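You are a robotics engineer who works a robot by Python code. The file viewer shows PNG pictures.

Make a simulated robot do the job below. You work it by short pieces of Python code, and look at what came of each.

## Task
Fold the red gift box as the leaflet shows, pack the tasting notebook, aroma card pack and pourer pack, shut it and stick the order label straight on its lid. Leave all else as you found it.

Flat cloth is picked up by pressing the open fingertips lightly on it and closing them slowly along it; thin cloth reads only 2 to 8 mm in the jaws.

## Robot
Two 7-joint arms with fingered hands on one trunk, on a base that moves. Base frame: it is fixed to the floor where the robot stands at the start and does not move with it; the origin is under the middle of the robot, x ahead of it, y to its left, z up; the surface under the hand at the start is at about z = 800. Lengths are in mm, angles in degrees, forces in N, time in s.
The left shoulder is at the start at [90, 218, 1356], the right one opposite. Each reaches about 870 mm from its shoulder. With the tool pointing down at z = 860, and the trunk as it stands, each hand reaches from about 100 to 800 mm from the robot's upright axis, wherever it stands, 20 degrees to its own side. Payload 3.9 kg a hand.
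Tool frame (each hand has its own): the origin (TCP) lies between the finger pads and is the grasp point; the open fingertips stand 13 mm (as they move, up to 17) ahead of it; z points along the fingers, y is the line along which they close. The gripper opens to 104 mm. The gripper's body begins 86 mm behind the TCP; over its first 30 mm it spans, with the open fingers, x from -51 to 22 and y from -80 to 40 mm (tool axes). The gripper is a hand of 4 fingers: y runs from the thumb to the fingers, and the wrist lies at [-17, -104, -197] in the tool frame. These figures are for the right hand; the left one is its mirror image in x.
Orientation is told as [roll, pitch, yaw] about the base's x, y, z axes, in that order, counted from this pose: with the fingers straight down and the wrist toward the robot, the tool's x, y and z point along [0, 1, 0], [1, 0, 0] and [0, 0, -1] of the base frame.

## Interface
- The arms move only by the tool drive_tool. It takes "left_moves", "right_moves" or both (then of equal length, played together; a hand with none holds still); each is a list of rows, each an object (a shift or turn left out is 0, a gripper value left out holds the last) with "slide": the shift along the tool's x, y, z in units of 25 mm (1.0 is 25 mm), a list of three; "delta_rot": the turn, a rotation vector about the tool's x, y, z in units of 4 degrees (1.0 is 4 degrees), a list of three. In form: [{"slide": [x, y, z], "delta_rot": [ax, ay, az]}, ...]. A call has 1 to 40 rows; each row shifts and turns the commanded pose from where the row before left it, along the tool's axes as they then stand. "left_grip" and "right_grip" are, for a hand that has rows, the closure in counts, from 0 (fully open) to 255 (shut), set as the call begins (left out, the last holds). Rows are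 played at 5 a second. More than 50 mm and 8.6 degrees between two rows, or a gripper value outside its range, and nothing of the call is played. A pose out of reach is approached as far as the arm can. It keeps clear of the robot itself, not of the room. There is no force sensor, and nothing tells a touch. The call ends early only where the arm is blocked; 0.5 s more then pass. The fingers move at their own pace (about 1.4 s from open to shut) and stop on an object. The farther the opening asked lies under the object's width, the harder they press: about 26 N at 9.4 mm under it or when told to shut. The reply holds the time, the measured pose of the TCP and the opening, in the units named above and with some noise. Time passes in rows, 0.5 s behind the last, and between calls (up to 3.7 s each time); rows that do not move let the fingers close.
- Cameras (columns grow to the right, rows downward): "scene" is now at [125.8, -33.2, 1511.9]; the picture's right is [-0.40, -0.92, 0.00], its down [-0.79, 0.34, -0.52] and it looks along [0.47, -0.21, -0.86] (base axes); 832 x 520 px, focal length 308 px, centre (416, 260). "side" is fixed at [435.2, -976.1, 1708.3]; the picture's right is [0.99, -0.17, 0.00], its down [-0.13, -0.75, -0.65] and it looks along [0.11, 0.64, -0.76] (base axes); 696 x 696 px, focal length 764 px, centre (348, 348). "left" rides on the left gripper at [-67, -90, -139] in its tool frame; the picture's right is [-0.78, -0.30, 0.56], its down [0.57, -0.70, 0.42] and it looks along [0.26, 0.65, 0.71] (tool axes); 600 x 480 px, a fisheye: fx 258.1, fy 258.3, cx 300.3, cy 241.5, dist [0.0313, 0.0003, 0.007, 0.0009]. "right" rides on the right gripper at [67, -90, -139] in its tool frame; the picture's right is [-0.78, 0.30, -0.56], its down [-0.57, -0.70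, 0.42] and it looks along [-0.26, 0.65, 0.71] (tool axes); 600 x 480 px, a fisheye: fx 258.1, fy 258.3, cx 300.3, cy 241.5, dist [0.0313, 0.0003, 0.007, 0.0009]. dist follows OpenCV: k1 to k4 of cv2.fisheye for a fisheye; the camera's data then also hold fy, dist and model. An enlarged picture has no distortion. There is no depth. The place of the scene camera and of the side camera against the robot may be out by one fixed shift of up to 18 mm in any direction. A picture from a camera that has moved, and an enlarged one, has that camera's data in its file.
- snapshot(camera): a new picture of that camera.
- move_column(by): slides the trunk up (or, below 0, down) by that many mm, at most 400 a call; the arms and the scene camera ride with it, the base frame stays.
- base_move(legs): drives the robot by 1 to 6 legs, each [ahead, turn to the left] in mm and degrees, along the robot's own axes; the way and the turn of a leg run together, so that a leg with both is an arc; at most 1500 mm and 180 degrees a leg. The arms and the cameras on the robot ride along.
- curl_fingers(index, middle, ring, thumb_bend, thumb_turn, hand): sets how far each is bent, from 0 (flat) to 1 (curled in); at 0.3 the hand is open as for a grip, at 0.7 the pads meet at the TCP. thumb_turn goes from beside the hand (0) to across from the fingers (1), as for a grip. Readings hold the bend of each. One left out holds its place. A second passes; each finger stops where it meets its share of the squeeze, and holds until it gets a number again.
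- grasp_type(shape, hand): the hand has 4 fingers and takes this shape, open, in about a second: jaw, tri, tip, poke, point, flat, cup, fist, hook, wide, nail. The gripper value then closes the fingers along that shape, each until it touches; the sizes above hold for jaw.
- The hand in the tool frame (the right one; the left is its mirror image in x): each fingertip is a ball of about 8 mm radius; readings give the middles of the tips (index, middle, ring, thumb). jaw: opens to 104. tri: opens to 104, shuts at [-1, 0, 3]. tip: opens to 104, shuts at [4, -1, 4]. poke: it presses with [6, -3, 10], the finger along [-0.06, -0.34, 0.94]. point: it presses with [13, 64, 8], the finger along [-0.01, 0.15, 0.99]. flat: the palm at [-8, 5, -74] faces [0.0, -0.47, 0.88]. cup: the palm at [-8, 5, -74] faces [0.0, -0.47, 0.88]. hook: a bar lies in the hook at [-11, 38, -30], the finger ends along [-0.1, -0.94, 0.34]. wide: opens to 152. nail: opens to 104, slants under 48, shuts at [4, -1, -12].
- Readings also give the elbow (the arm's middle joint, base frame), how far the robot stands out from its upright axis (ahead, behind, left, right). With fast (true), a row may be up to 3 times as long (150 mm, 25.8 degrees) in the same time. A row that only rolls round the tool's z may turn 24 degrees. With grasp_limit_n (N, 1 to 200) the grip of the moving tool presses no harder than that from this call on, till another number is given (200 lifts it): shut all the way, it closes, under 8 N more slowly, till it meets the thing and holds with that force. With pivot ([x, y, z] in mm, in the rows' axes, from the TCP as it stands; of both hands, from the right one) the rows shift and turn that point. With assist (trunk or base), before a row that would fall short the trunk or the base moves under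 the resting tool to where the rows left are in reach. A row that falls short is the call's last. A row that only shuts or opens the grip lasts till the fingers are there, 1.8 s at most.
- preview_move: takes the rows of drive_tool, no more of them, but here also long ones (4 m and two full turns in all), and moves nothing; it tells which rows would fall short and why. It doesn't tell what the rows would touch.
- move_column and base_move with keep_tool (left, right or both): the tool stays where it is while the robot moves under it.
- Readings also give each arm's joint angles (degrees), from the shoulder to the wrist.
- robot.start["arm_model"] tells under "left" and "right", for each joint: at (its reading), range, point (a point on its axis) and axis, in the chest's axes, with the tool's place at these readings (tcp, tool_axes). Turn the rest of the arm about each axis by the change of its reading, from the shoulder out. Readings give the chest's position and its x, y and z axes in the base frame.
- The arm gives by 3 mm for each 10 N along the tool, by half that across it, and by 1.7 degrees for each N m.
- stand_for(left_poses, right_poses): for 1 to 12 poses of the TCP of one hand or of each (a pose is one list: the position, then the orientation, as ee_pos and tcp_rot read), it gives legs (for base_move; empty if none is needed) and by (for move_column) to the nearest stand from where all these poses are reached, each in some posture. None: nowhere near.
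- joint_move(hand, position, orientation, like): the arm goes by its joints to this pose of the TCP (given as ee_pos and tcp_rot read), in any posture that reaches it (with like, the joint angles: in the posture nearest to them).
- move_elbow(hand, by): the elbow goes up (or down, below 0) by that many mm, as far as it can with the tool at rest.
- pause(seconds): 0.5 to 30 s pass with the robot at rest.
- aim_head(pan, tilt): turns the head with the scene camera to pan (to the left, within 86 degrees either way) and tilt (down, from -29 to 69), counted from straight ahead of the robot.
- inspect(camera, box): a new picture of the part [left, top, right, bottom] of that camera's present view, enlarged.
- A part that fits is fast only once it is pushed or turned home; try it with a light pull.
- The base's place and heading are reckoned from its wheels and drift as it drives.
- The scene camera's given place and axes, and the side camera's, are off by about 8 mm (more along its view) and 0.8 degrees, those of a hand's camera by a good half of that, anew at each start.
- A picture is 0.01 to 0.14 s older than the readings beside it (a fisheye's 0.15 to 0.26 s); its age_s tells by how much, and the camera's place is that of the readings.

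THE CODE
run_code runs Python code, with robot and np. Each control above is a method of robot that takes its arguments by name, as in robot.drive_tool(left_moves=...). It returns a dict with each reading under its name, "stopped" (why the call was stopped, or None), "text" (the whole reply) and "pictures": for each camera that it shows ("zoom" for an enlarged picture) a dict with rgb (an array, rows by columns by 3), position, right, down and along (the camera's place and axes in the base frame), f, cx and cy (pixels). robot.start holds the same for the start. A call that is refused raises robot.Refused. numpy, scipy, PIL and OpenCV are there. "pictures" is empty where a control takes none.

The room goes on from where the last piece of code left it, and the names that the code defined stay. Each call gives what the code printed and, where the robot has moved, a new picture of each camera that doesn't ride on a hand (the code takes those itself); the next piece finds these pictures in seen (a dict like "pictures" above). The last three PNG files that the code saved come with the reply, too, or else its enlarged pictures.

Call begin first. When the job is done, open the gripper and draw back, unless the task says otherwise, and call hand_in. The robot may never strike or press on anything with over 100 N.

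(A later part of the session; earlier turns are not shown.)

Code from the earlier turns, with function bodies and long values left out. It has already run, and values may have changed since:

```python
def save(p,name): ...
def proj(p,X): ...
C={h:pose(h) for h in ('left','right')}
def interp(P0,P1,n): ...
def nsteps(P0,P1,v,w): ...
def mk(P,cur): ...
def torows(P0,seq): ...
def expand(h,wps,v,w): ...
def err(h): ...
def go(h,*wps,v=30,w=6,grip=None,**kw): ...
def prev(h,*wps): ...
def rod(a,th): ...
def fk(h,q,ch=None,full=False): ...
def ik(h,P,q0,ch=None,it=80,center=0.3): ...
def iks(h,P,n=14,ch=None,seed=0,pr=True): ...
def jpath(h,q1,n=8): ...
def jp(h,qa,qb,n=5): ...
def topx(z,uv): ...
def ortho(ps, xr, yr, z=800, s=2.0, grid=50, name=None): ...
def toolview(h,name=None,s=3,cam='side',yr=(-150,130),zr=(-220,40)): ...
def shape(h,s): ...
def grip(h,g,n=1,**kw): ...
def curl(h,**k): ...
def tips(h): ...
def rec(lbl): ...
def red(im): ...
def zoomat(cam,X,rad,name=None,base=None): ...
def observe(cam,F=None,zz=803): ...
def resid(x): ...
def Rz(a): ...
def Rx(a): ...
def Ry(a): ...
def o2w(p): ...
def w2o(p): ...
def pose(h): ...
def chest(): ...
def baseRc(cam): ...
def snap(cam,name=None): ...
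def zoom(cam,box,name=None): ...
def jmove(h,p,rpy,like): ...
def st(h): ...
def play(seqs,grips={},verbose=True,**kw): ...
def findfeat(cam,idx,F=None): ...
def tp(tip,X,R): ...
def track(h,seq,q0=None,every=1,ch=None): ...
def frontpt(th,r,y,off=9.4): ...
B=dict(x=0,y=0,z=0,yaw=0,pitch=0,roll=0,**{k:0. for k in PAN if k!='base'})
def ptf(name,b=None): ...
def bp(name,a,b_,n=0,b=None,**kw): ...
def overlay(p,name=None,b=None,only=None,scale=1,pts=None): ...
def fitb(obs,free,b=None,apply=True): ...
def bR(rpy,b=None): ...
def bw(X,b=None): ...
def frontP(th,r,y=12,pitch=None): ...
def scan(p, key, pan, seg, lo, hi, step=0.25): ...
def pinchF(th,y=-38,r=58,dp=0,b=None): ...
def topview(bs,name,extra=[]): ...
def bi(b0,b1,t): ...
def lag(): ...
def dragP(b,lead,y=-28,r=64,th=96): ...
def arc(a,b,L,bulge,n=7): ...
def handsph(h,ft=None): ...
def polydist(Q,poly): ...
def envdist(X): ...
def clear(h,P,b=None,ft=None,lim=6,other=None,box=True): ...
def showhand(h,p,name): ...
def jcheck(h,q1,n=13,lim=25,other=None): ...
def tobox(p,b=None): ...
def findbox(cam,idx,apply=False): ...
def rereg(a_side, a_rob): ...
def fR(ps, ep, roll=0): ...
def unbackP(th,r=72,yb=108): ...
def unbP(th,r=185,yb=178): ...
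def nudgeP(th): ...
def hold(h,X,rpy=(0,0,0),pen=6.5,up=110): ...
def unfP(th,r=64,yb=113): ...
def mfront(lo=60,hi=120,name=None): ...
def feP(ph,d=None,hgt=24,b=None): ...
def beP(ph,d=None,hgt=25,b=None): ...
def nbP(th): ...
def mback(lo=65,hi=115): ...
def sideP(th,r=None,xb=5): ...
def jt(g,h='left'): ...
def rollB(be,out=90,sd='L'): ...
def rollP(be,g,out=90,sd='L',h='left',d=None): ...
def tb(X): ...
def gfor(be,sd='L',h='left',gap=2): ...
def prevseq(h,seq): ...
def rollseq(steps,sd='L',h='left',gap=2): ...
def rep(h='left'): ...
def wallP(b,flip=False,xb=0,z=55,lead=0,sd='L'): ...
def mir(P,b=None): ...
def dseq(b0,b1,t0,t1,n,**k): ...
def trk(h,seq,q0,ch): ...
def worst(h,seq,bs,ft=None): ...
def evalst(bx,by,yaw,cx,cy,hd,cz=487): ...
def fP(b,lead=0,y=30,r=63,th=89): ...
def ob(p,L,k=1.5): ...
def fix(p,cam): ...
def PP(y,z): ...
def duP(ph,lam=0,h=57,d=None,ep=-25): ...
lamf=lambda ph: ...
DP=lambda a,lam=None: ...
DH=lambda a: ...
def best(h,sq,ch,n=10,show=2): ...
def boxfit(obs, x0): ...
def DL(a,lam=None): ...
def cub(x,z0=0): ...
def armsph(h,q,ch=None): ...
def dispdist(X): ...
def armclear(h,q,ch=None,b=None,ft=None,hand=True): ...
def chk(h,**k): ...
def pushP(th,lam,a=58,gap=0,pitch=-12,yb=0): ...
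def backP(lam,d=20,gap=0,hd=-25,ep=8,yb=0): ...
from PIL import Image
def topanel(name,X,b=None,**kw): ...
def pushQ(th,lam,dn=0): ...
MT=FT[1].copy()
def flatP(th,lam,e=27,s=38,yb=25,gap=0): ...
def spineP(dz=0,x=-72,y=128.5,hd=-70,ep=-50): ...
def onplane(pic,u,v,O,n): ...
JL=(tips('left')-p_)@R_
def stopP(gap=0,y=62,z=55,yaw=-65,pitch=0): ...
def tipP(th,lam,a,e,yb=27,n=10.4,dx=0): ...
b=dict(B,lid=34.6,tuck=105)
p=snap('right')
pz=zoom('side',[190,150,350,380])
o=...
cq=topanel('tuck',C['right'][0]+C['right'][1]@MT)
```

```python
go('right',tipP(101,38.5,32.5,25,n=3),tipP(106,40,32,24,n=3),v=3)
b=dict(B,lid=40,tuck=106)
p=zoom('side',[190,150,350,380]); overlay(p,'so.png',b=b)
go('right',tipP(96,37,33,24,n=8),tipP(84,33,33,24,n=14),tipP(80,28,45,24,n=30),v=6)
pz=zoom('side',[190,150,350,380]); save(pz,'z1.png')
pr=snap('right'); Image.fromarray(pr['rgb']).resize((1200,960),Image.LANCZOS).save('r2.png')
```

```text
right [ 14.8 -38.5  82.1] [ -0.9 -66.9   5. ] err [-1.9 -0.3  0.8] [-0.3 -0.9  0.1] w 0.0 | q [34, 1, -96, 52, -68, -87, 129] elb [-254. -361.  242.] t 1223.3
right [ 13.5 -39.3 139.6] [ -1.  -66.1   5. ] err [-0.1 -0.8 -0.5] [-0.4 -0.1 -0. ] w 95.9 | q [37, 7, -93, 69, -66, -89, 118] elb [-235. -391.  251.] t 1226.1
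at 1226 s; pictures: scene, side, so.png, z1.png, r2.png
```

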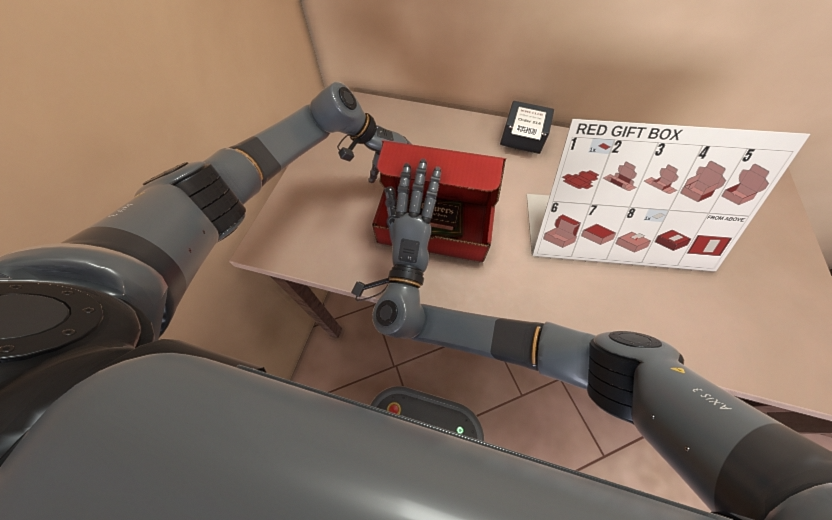

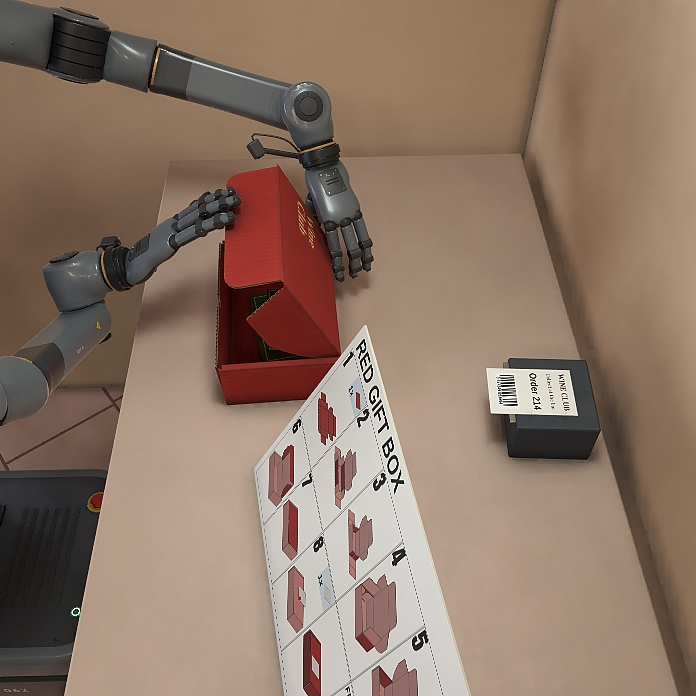

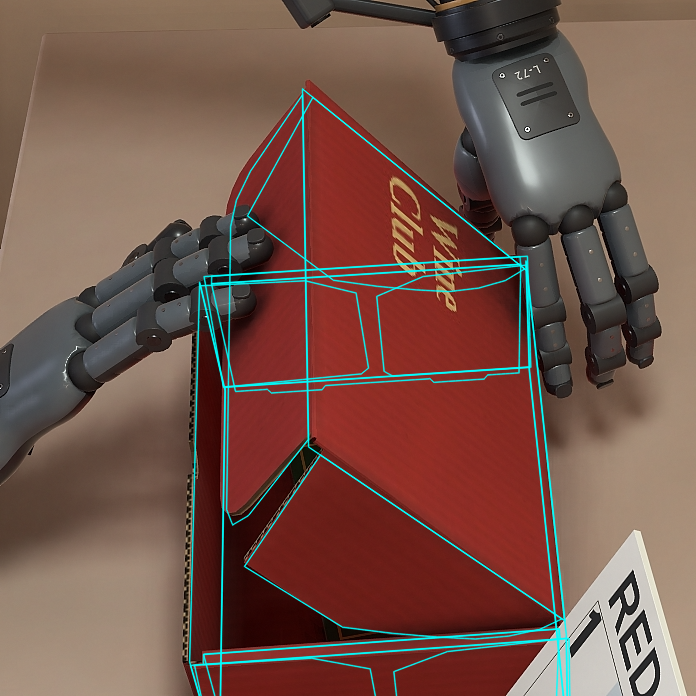

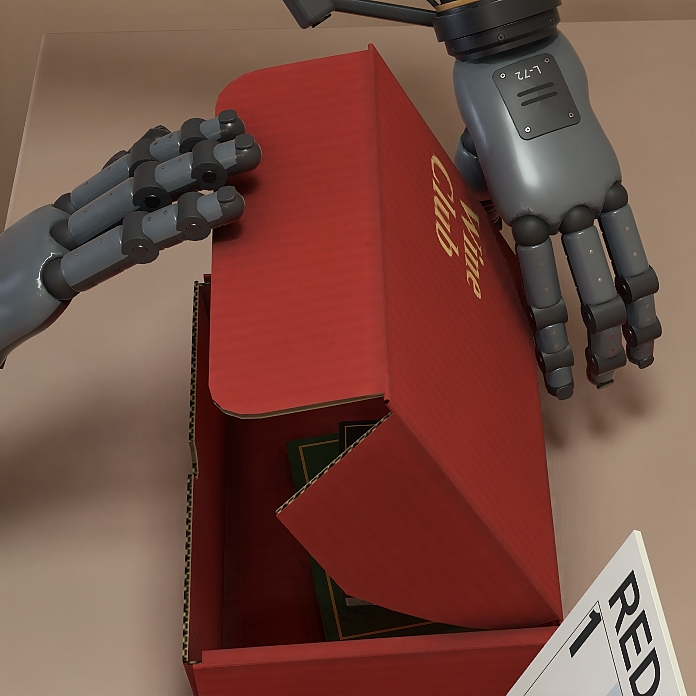

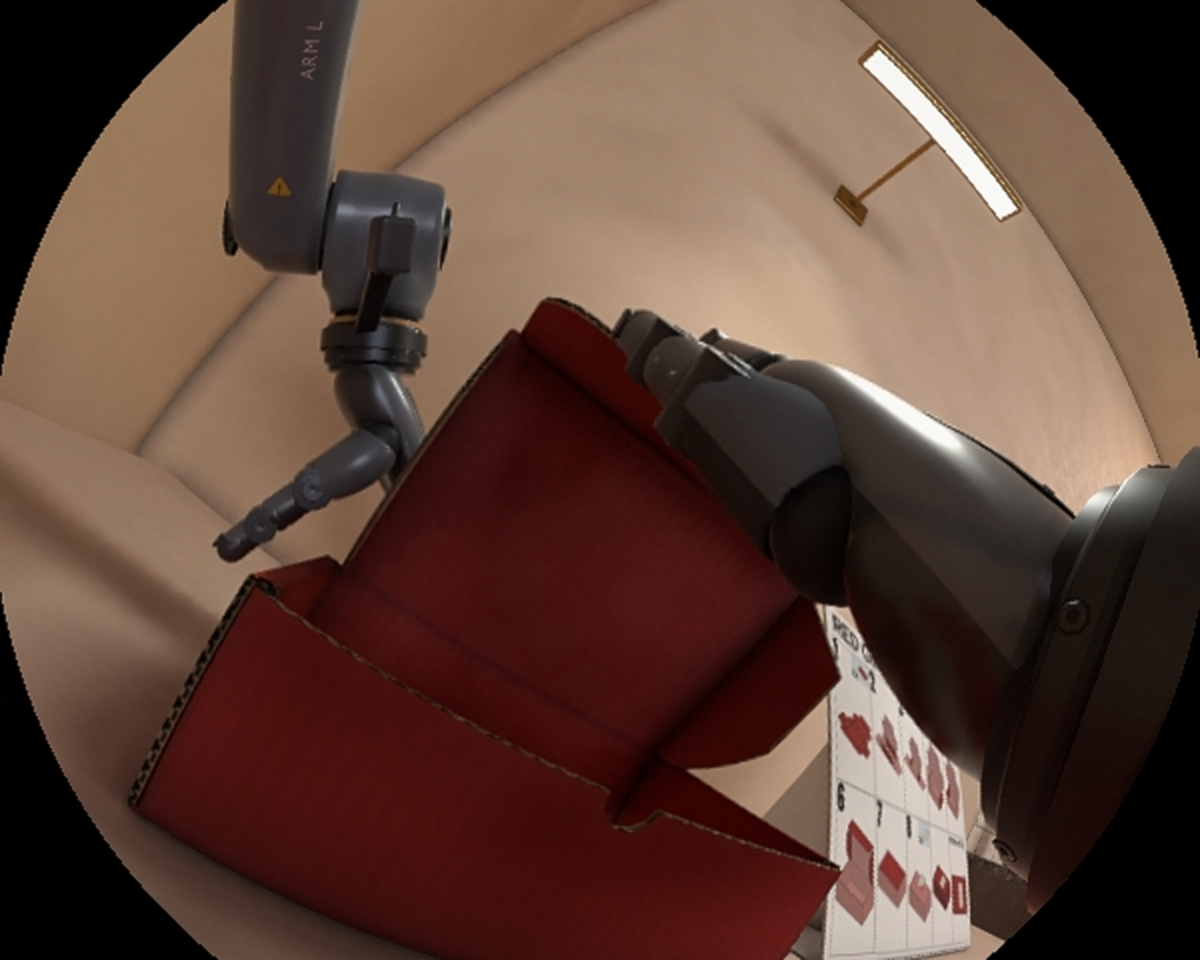

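```python
o=ob(pz,[((185,663),('front',-165.5,-128,0)),((278,513),('duR',299,-192.5,0)),((391,412),('duR',324,-120,0)),((388,402),('lid',331,-120,0)),((371,44),('lid',331,120,0)),((243,417),('tuck',385,-115.5,0)),((211,398),('tuck',406,-95,0)),((221,411),('tuck',400,-109,0)),((562,626),('back',166,-128,-1.4))],k=1)
o+=ob(pr,[((136,808),('front',-84.5,128,-1.4)),((258,582),('front',-165.5,128,-1.4)),((838,870),('front',-165.5,-128,-1.4)),((513,331),('lid',331,120,0)),((838,677),('duR',299,-192.5,0))],k=2)
B.update(lid=25,tuck=72); fitb(o,['lid','tuck','x','y','yaw','front'])
print(np.round([topanel('tuck',t) for t in tips('right')],1))
```

```text
{'lid': 25.8, 'tuck': 73.7, 'x': 85.1, 'y': -70.7, 'yaw': 3.9, 'front': 87.7} res [1.5 1.9 0.5 2.  1.4 5.2 2.7 1.1 3.8 0.1 0.8 1.5 1.9 0.9]
[[395.1  52.8 -15.4]
 [385.6  26.6 -21.3]
 [393.4  -1.7 -17. ]
 [435.8  77.1   4.4]]
at 1226 s; pictures: none, as the robot has not moved
```

```python
go('right',tipP(74,26,54.6,24,n=14),tipP(84,30,54,24,n=9),tipP(95,35,53,24,n=5),tipP(104,41,52,22,n=4),tipP(106,48,50.5,18,n=4),v=5,w=3)
b=dict(B,lid=48,tuck=106)
print(np.round([topanel('tuck',t,b=b) for t in tips('right')],1), np.round(tb(tips('left')[0]),1))
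pz=zoom('side',[190,170,350,400]); overlay(pz,'so.png',b=b)
pr=snap('right'); overlay(pr,'ro.png',b=b,scale=2)
pl=snap('left'); overlay(pl,'lo.png',b=b,scale=2)
```

```text
right [-18.5 -39.2  50.9] [ -0.3 -60.8   4.2] err [-1.9  0.3  1.2] [-0.1 -0.8  0.1] w 0.0 | q [31, 1, -98, 55, -65, -88, 127] elb [-272. -368.  227.] t 1231.0
[[390.6  54.5 -13.1]
 [379.4  28.1  -8.2]
 [388.    0.3 -11.6]
 [428.   79.  -38.4]] [96.  62.9 54.2]
at 1231 s; pictures: scene, side, so.png, ro.png, lo.png
```

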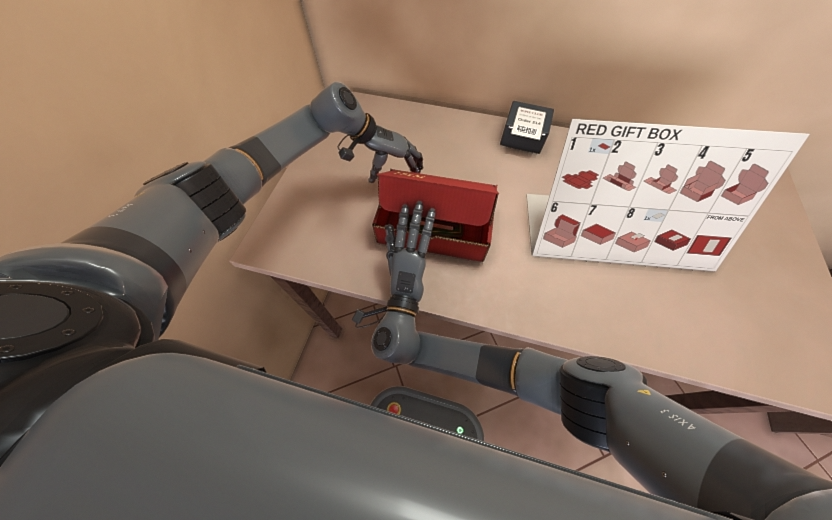

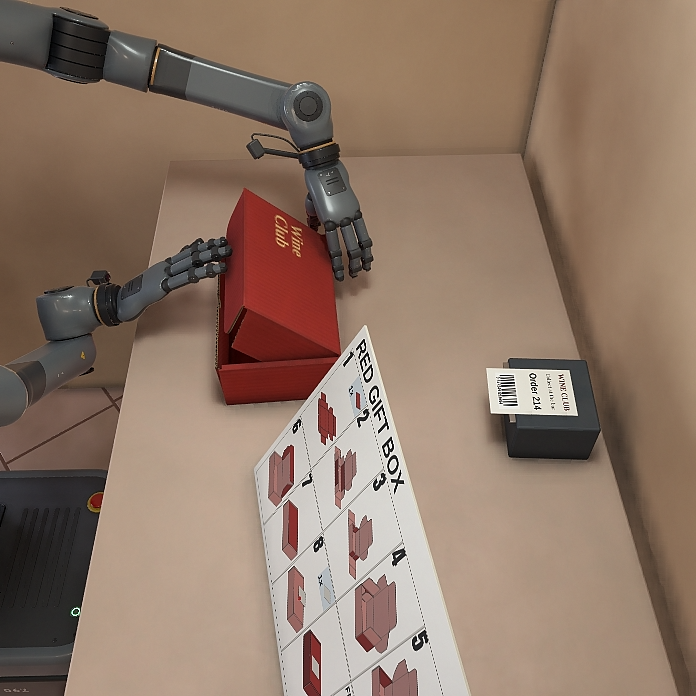

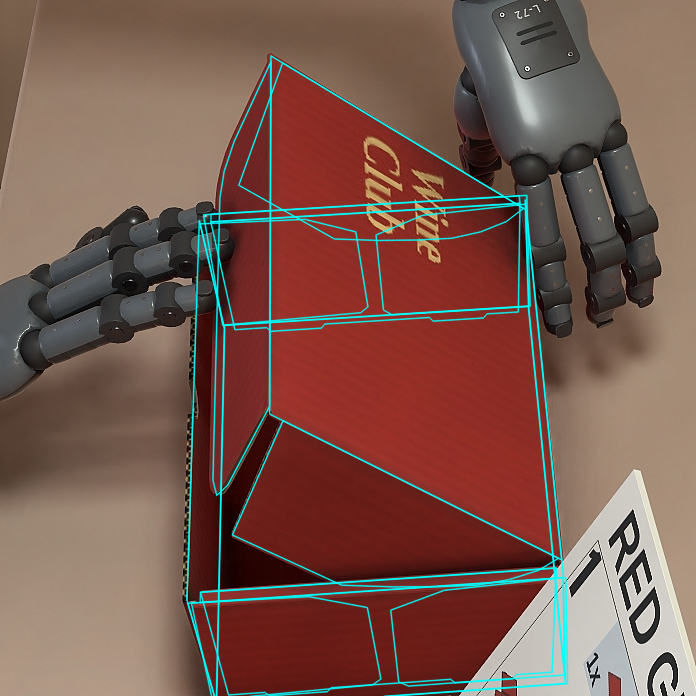

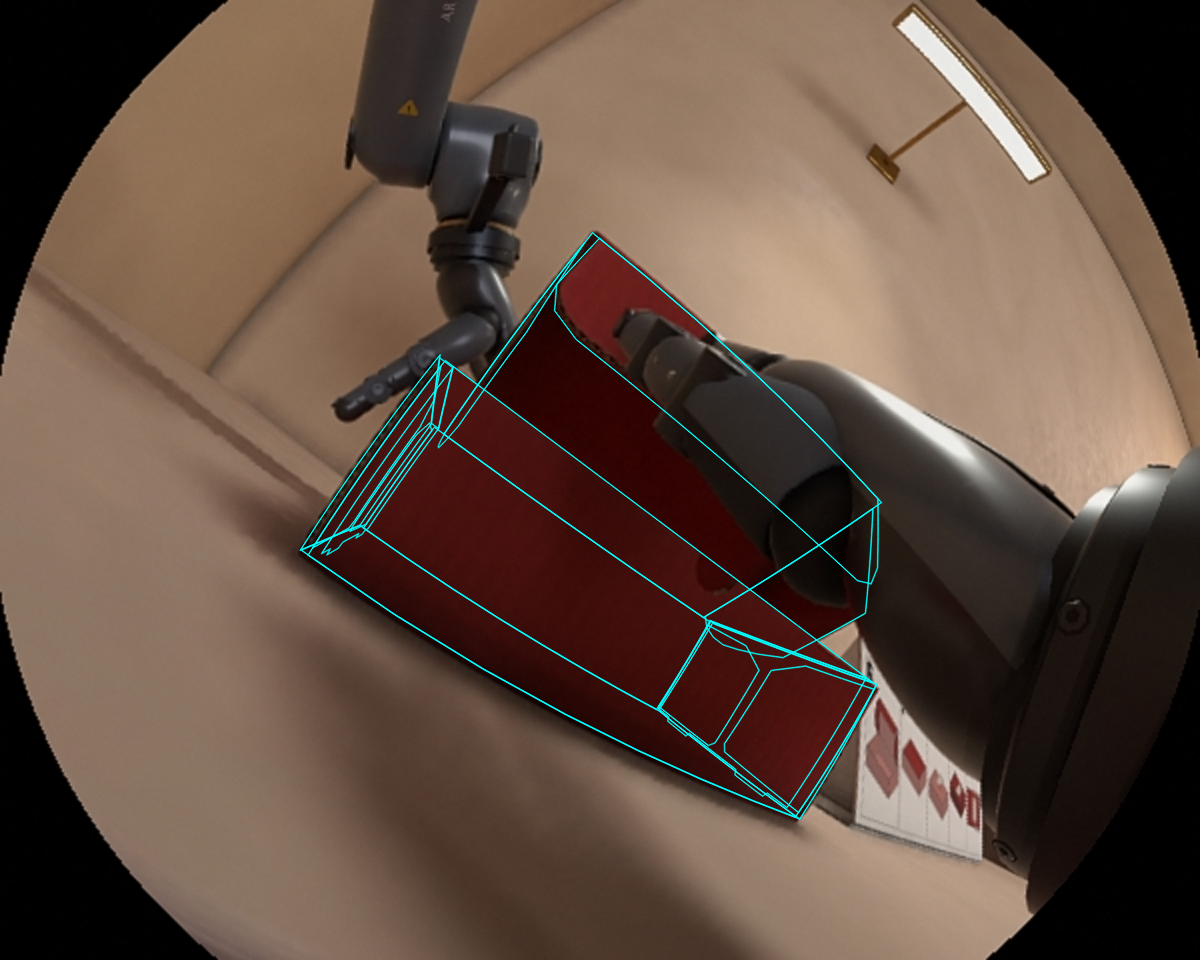

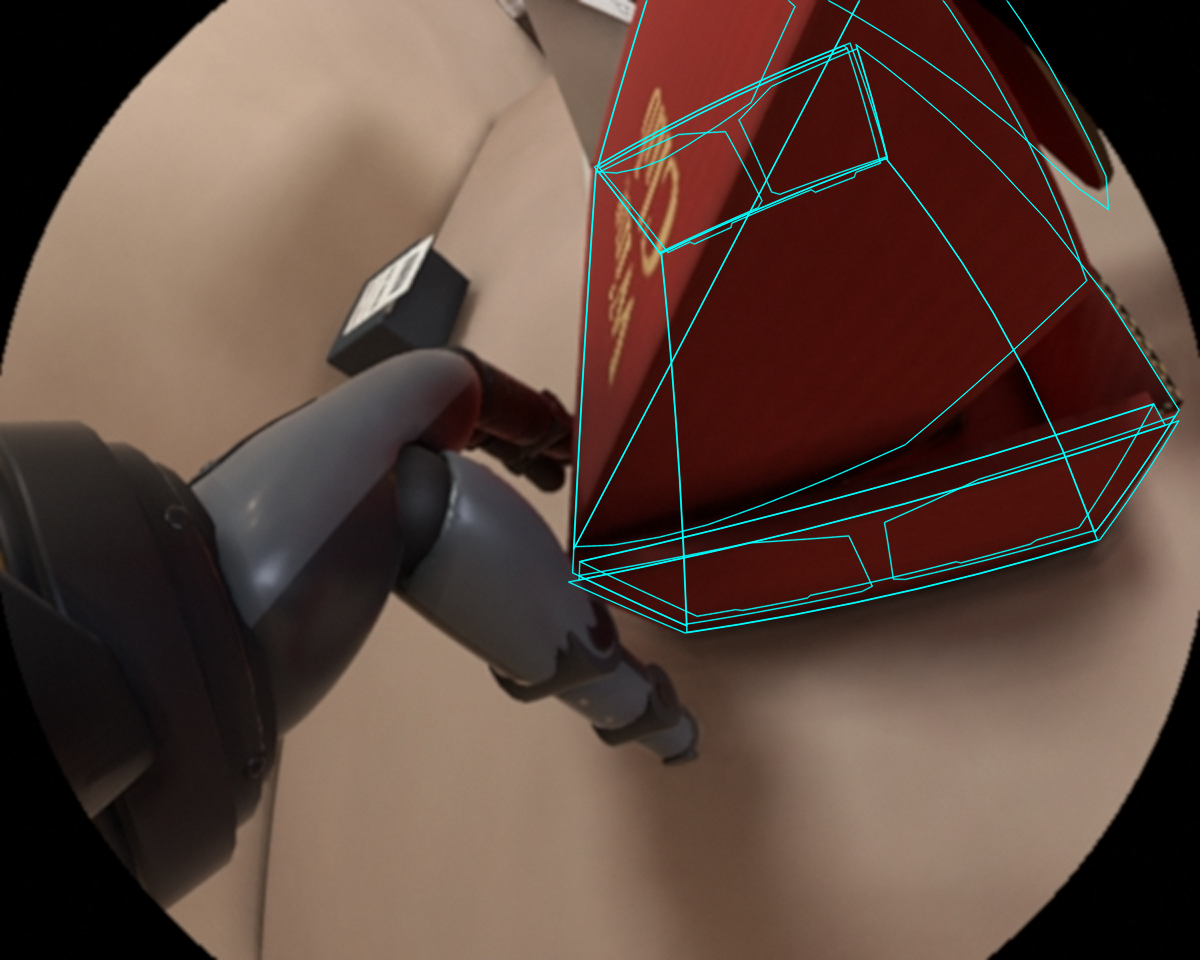

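```python
Pn=tipP(106,59,48.5,8,n=4.5)
print('cam',np.round(Pn[0]+Pn[1]@np.array([67,-90,-139])),'edge',np.round(tb(bp('tuck',406,0,-1.4,lid=59,tuck=106)),1))
go('right',tipP(106,53.5,49.5,13,n=4),Pn,v=5,w=3)
b=dict(B,lid=59,tuck=106)
print(np.round([topanel('tuck',t,b=b) for t in tips('right')],1), np.round(tb(tips('left')[0]),1))
pz=zoom('side',[190,180,350,410]); save(pz,'s.png'); overlay(pz,'so.png',b=b)
pr=snap('right'); overlay(pr,'ro.png',b=b,scale=2)
```

```text
cam [-212.   14.   50.] edge [-77.7   0.   95.8]
right [-44.6 -41.9  28.5] [ -0.4 -50.9   4.5] err [-1.3 -0.5 -1.4] [-0.2 -0.9  0.3] w 0.0 | q [28, 4, -96, 63, -60, -84, 122] elb [-280. -382.  221.] t 1233.2
[[387.5  54.  -15.4]
 [380.8  27.1  -6.4]
 [385.4  -0.2 -12.9]
 [413.5  78.3 -52.4]] [96.8 62.6 55.1]
at 1233 s; pictures: scene, side, s.png, so.png, ro.png
```

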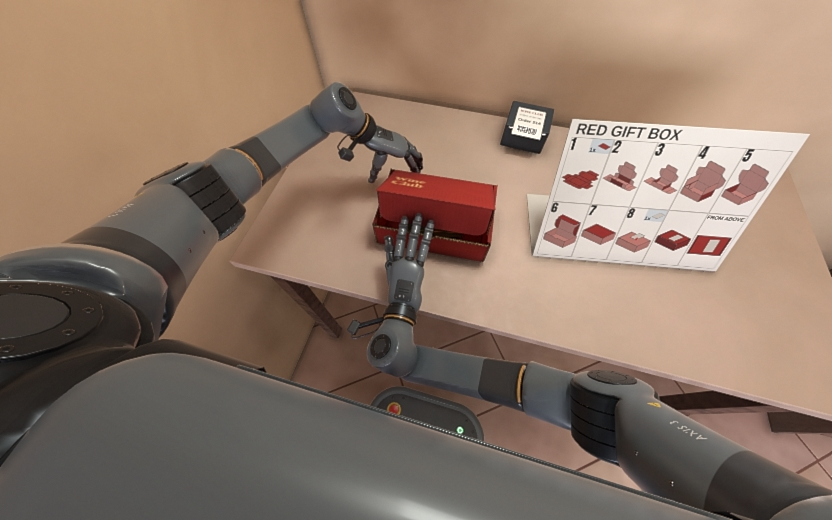

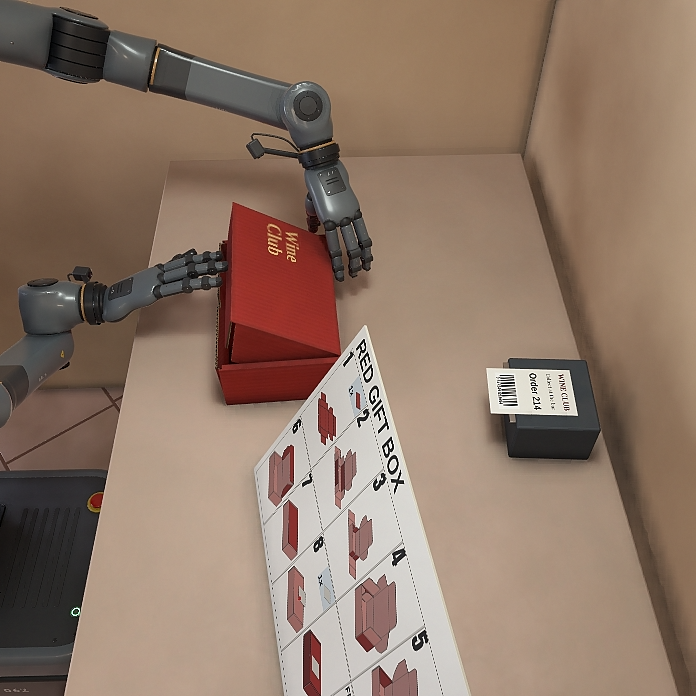

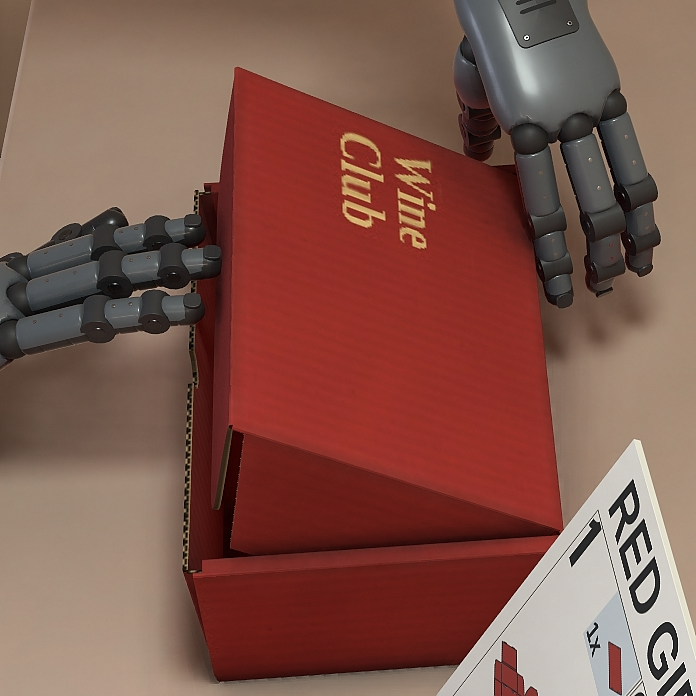

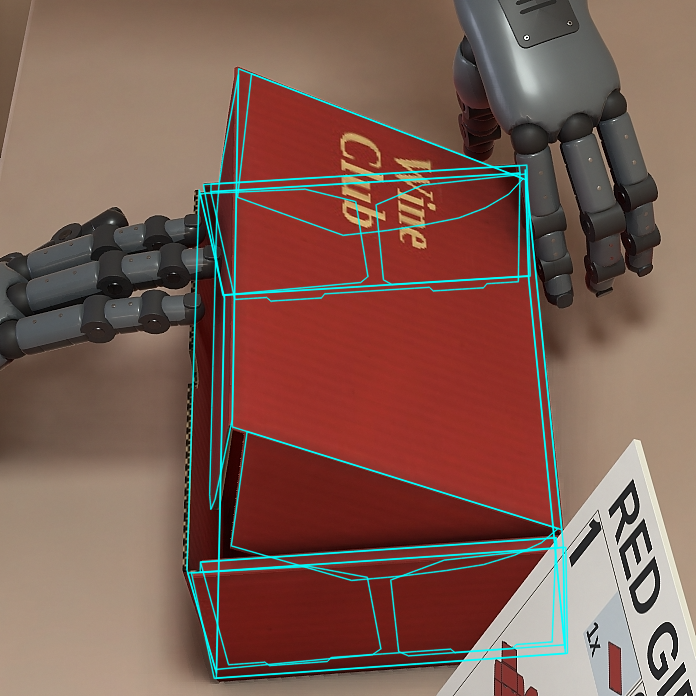

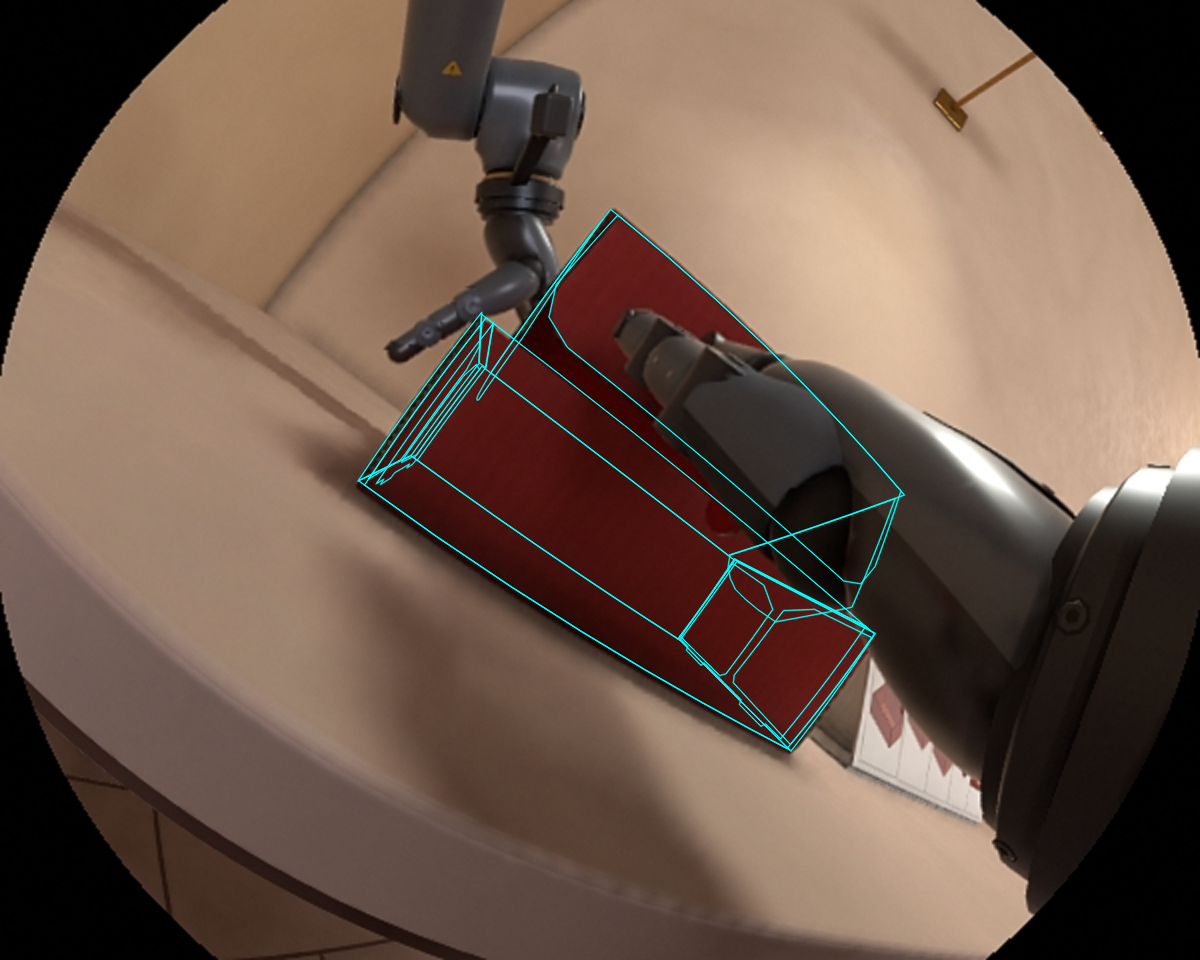

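```python
go('right',tipP(105,64,47.5,4,n=5.5),tipP(103,68,46.5,0,n=6),v=4,w=3)
b=dict(B,lid=68,tuck=103)
print(np.round([tb(t) for t in tips('right')],1))
pz=zoom('side',[190,180,350,410]); overlay(pz,'so.png',b=b)
pr=snap('right'); overlay(pr,'ro.png',b=b,scale=2)
pl=snap('left'); overlay(pl,'lo.png',b=b,scale=2)
```

```text
right [-63.8 -43.7  15.8] [ -0.3 -42.6   4. ] err [-0.4 -1.   0.2] [-0.2 -0.6 -0.1] w 0.0 | q [25, 5, -94, 69, -56, -82, 117] elb [-291. -391.  218.] t 1235.0
[[ -93.3   53.1   97.8]
 [ -82.5   26.2  100.3]
 [ -90.6   -1.1   98.7]
 [-137.4   77.7   88.5]]
at 1235 s; pictures: scene, side, so.png, ro.png, lo.png
```

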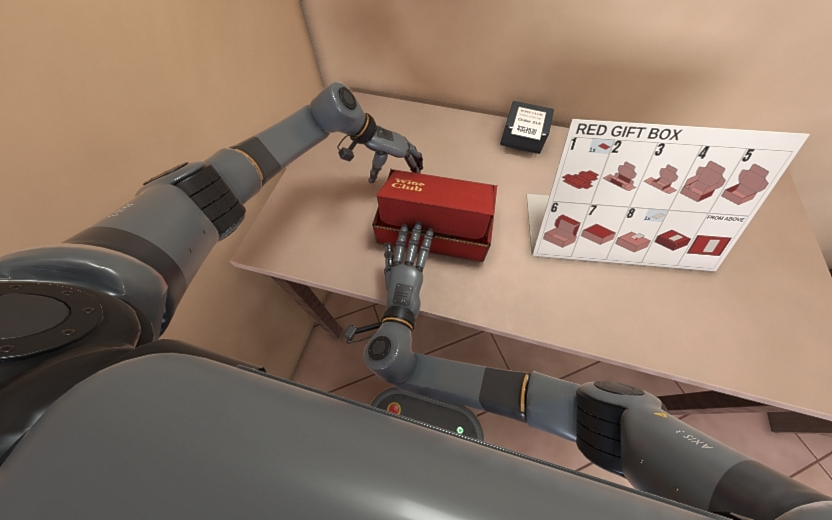

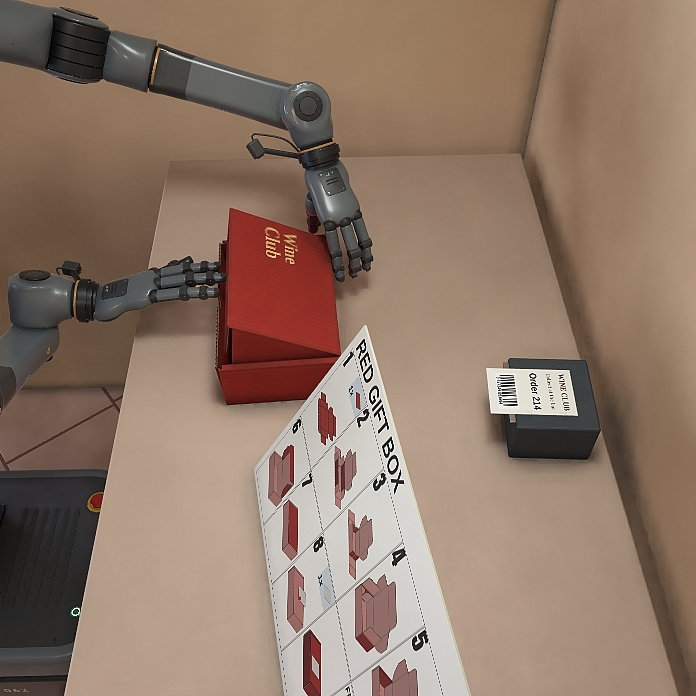

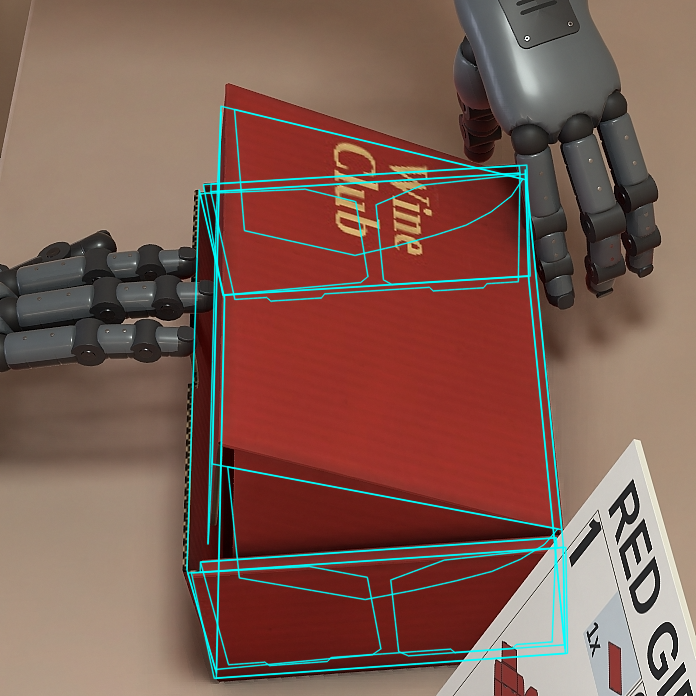

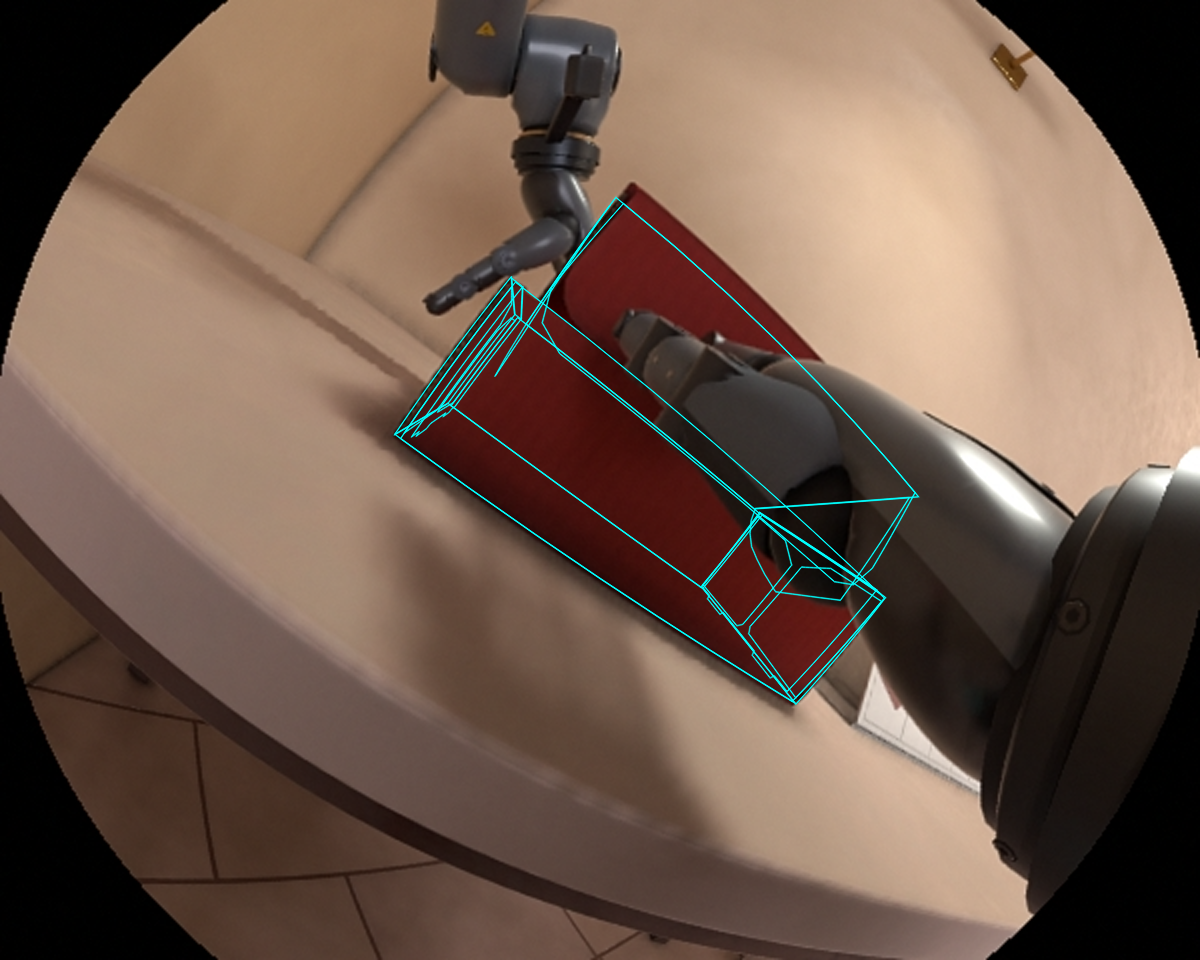

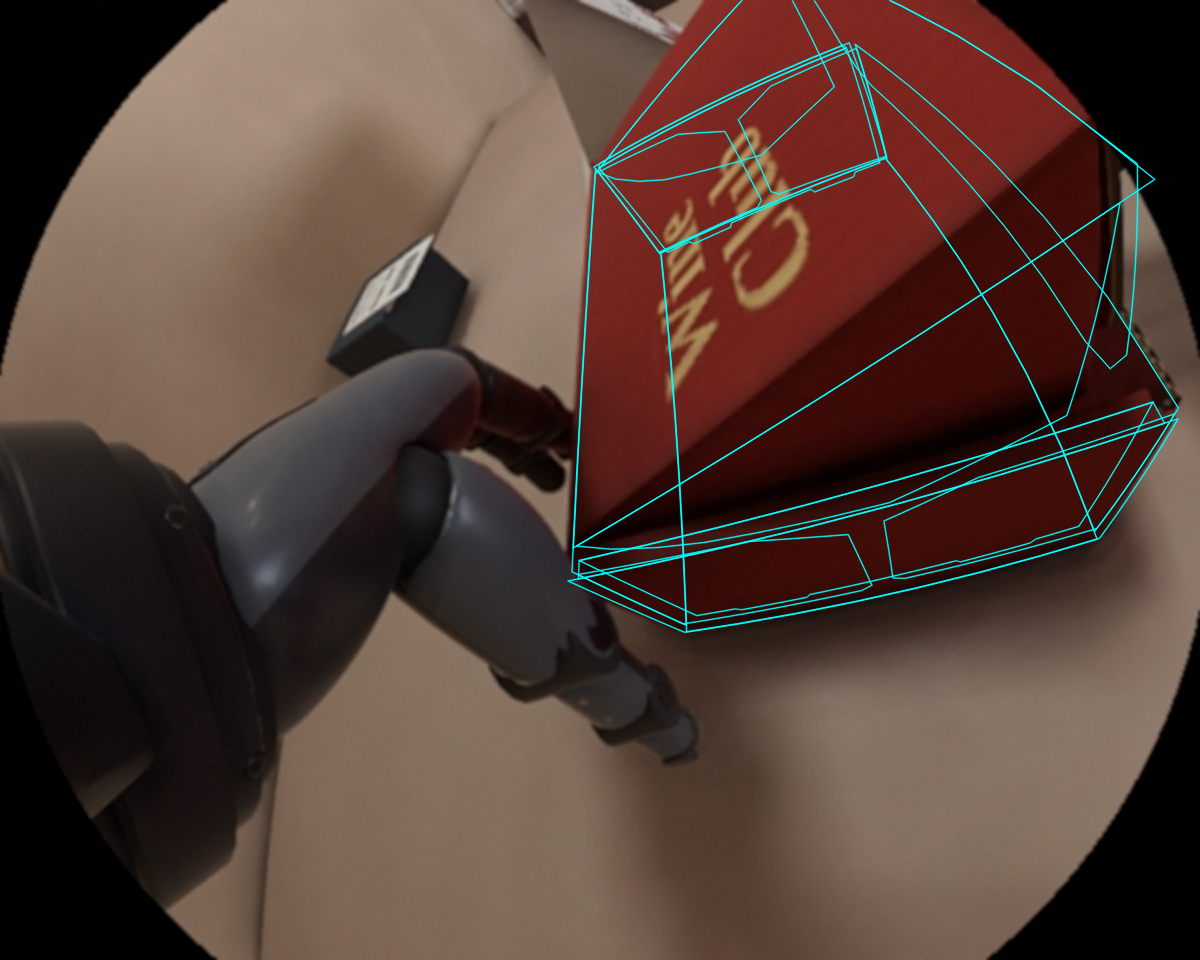

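```python
pa=zoom('side',[200,300,320,420]); save(pa,'a.png')
P=C['left']
go('left',(P[0]+Rz(B['yaw'])@np.array([5,0,0]),P[1]),v=2)
pb=zoom('side',[200,300,320,420]); save(pb,'b.png')
import cv2
ga=cv2.cvtColor(pa['rgb'],cv2.COLOR_RGB2GRAY).astype(np.float32); gb=cv2.cvtColor(pb['rgb'],cv2.COLOR_RGB2GRAY).astype(np.float32)
print('base shift px',cv2.phaseCorrelate(ga[330:660,50:300],gb[330:660,50:300]),'lid',cv2.phaseCorrelate(ga[50:300,100:400],gb[50:300,100:400]))
```

```text
left [166.6  55.9  58.2] [  0.3   0.3 -63.2] err [-0.7  0.4  0. ] [ 0.4 -0.1 -0.3] w 102.8 | q [45, 39, -43, 40, -79, 58, 101] elb [-195.  178.  340.] t 1236.0
base shift px ((2.885149362887887, -0.6283065372018086), 0.8766661310831706) lid ((2.8886383262860704, -1.0189823524394939), 0.8297662567138672)
at 1236 s; pictures: scene, side, a.png, b.png
```

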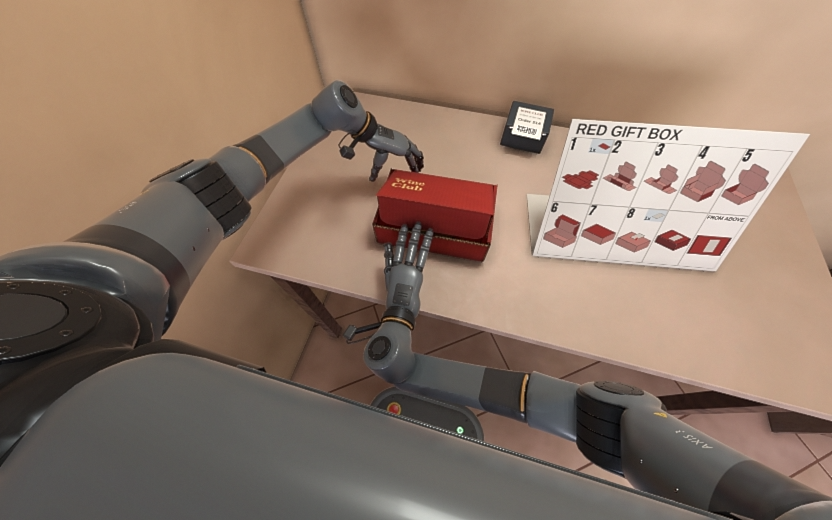

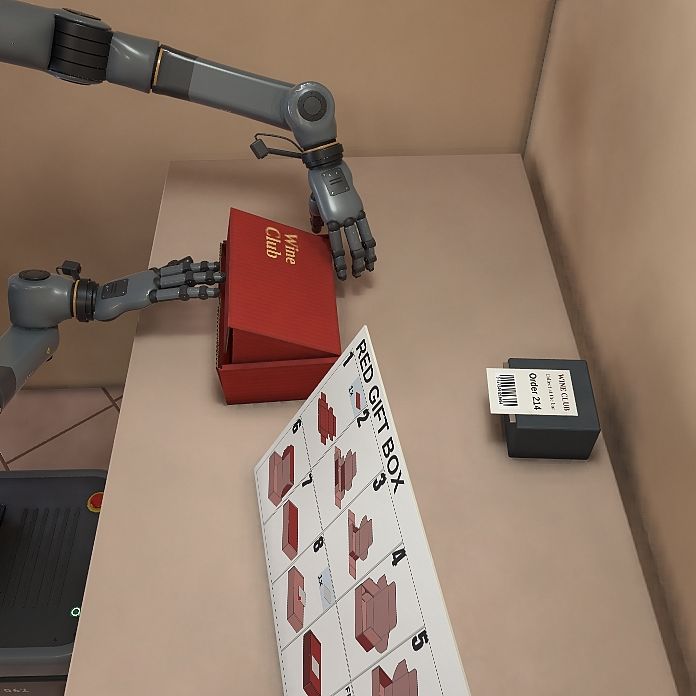

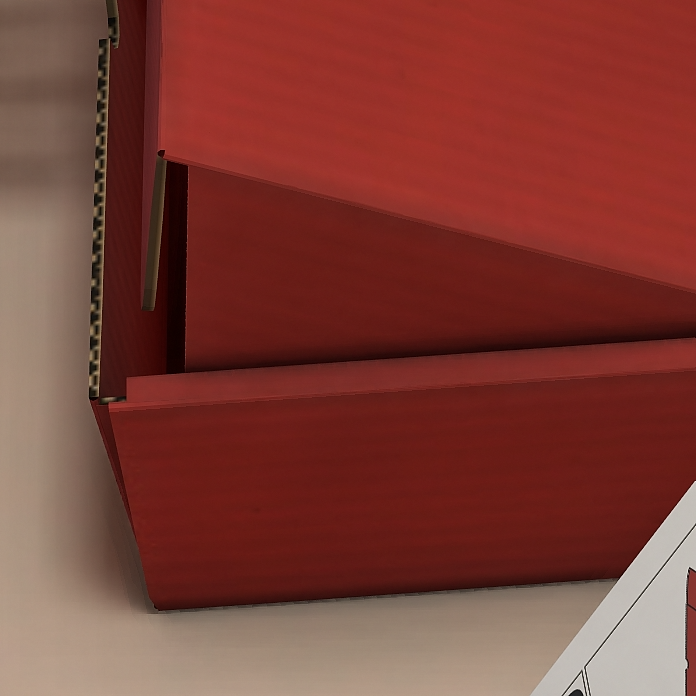

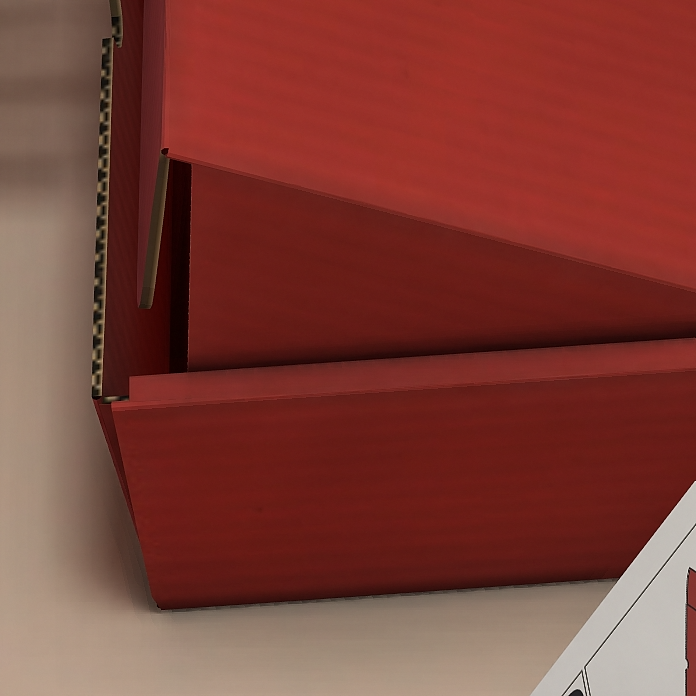

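```python
B['x']+=0.8
RL=C['left'][1]
def lidP(lam,r=82,y=55,gap=0,R=None,tip=None):
    R=RL if R is None else R; tip=JL[0] if tip is None else tip
    X=bp('lid',166+r,y,-(1.4+8+gap),lid=lam); return (X-R@tip,R)
def tipAt(X): return (bw(X)-RL@JL[0],RL)
go('left',tipAt([106,62,112]),lidP(63,gap=14),v=25,verbose=False)
go('left',lidP(63),lidP(68),lidP(73),v=5)
b=dict(B,lid=73,tuck=103)
print(np.round([topanel('lid',t,b=b) for t in tips('left')],1))
pz=zoom('side',[190,180,350,410]); overlay(pz,'so.png',b=b)
pr=snap('right'); overlay(pr,'ro.png',b=b,scale=2)
pl=snap('left'); overlay(pl,'lo.png',b=b,scale=2)
```

```text
left [ 74.8  41.1 120.1] [  0.4  -0.2 -62.7] err [-0.3 -1.4  1. ] [ 0.  -0.4  0.2] w 101.6 | q [30, 59, -39, 79, -83, 56, 122] elb [-275.  263.  360.] t 1240.1
[[249.3  51.3 -12.1]
 [227.5  61.4 -16.2]
 [208.   72.6 -25.2]
 [283.4 167.6  -2.2]]
at 1240 s; pictures: scene, side, so.png, ro.png, lo.png
```

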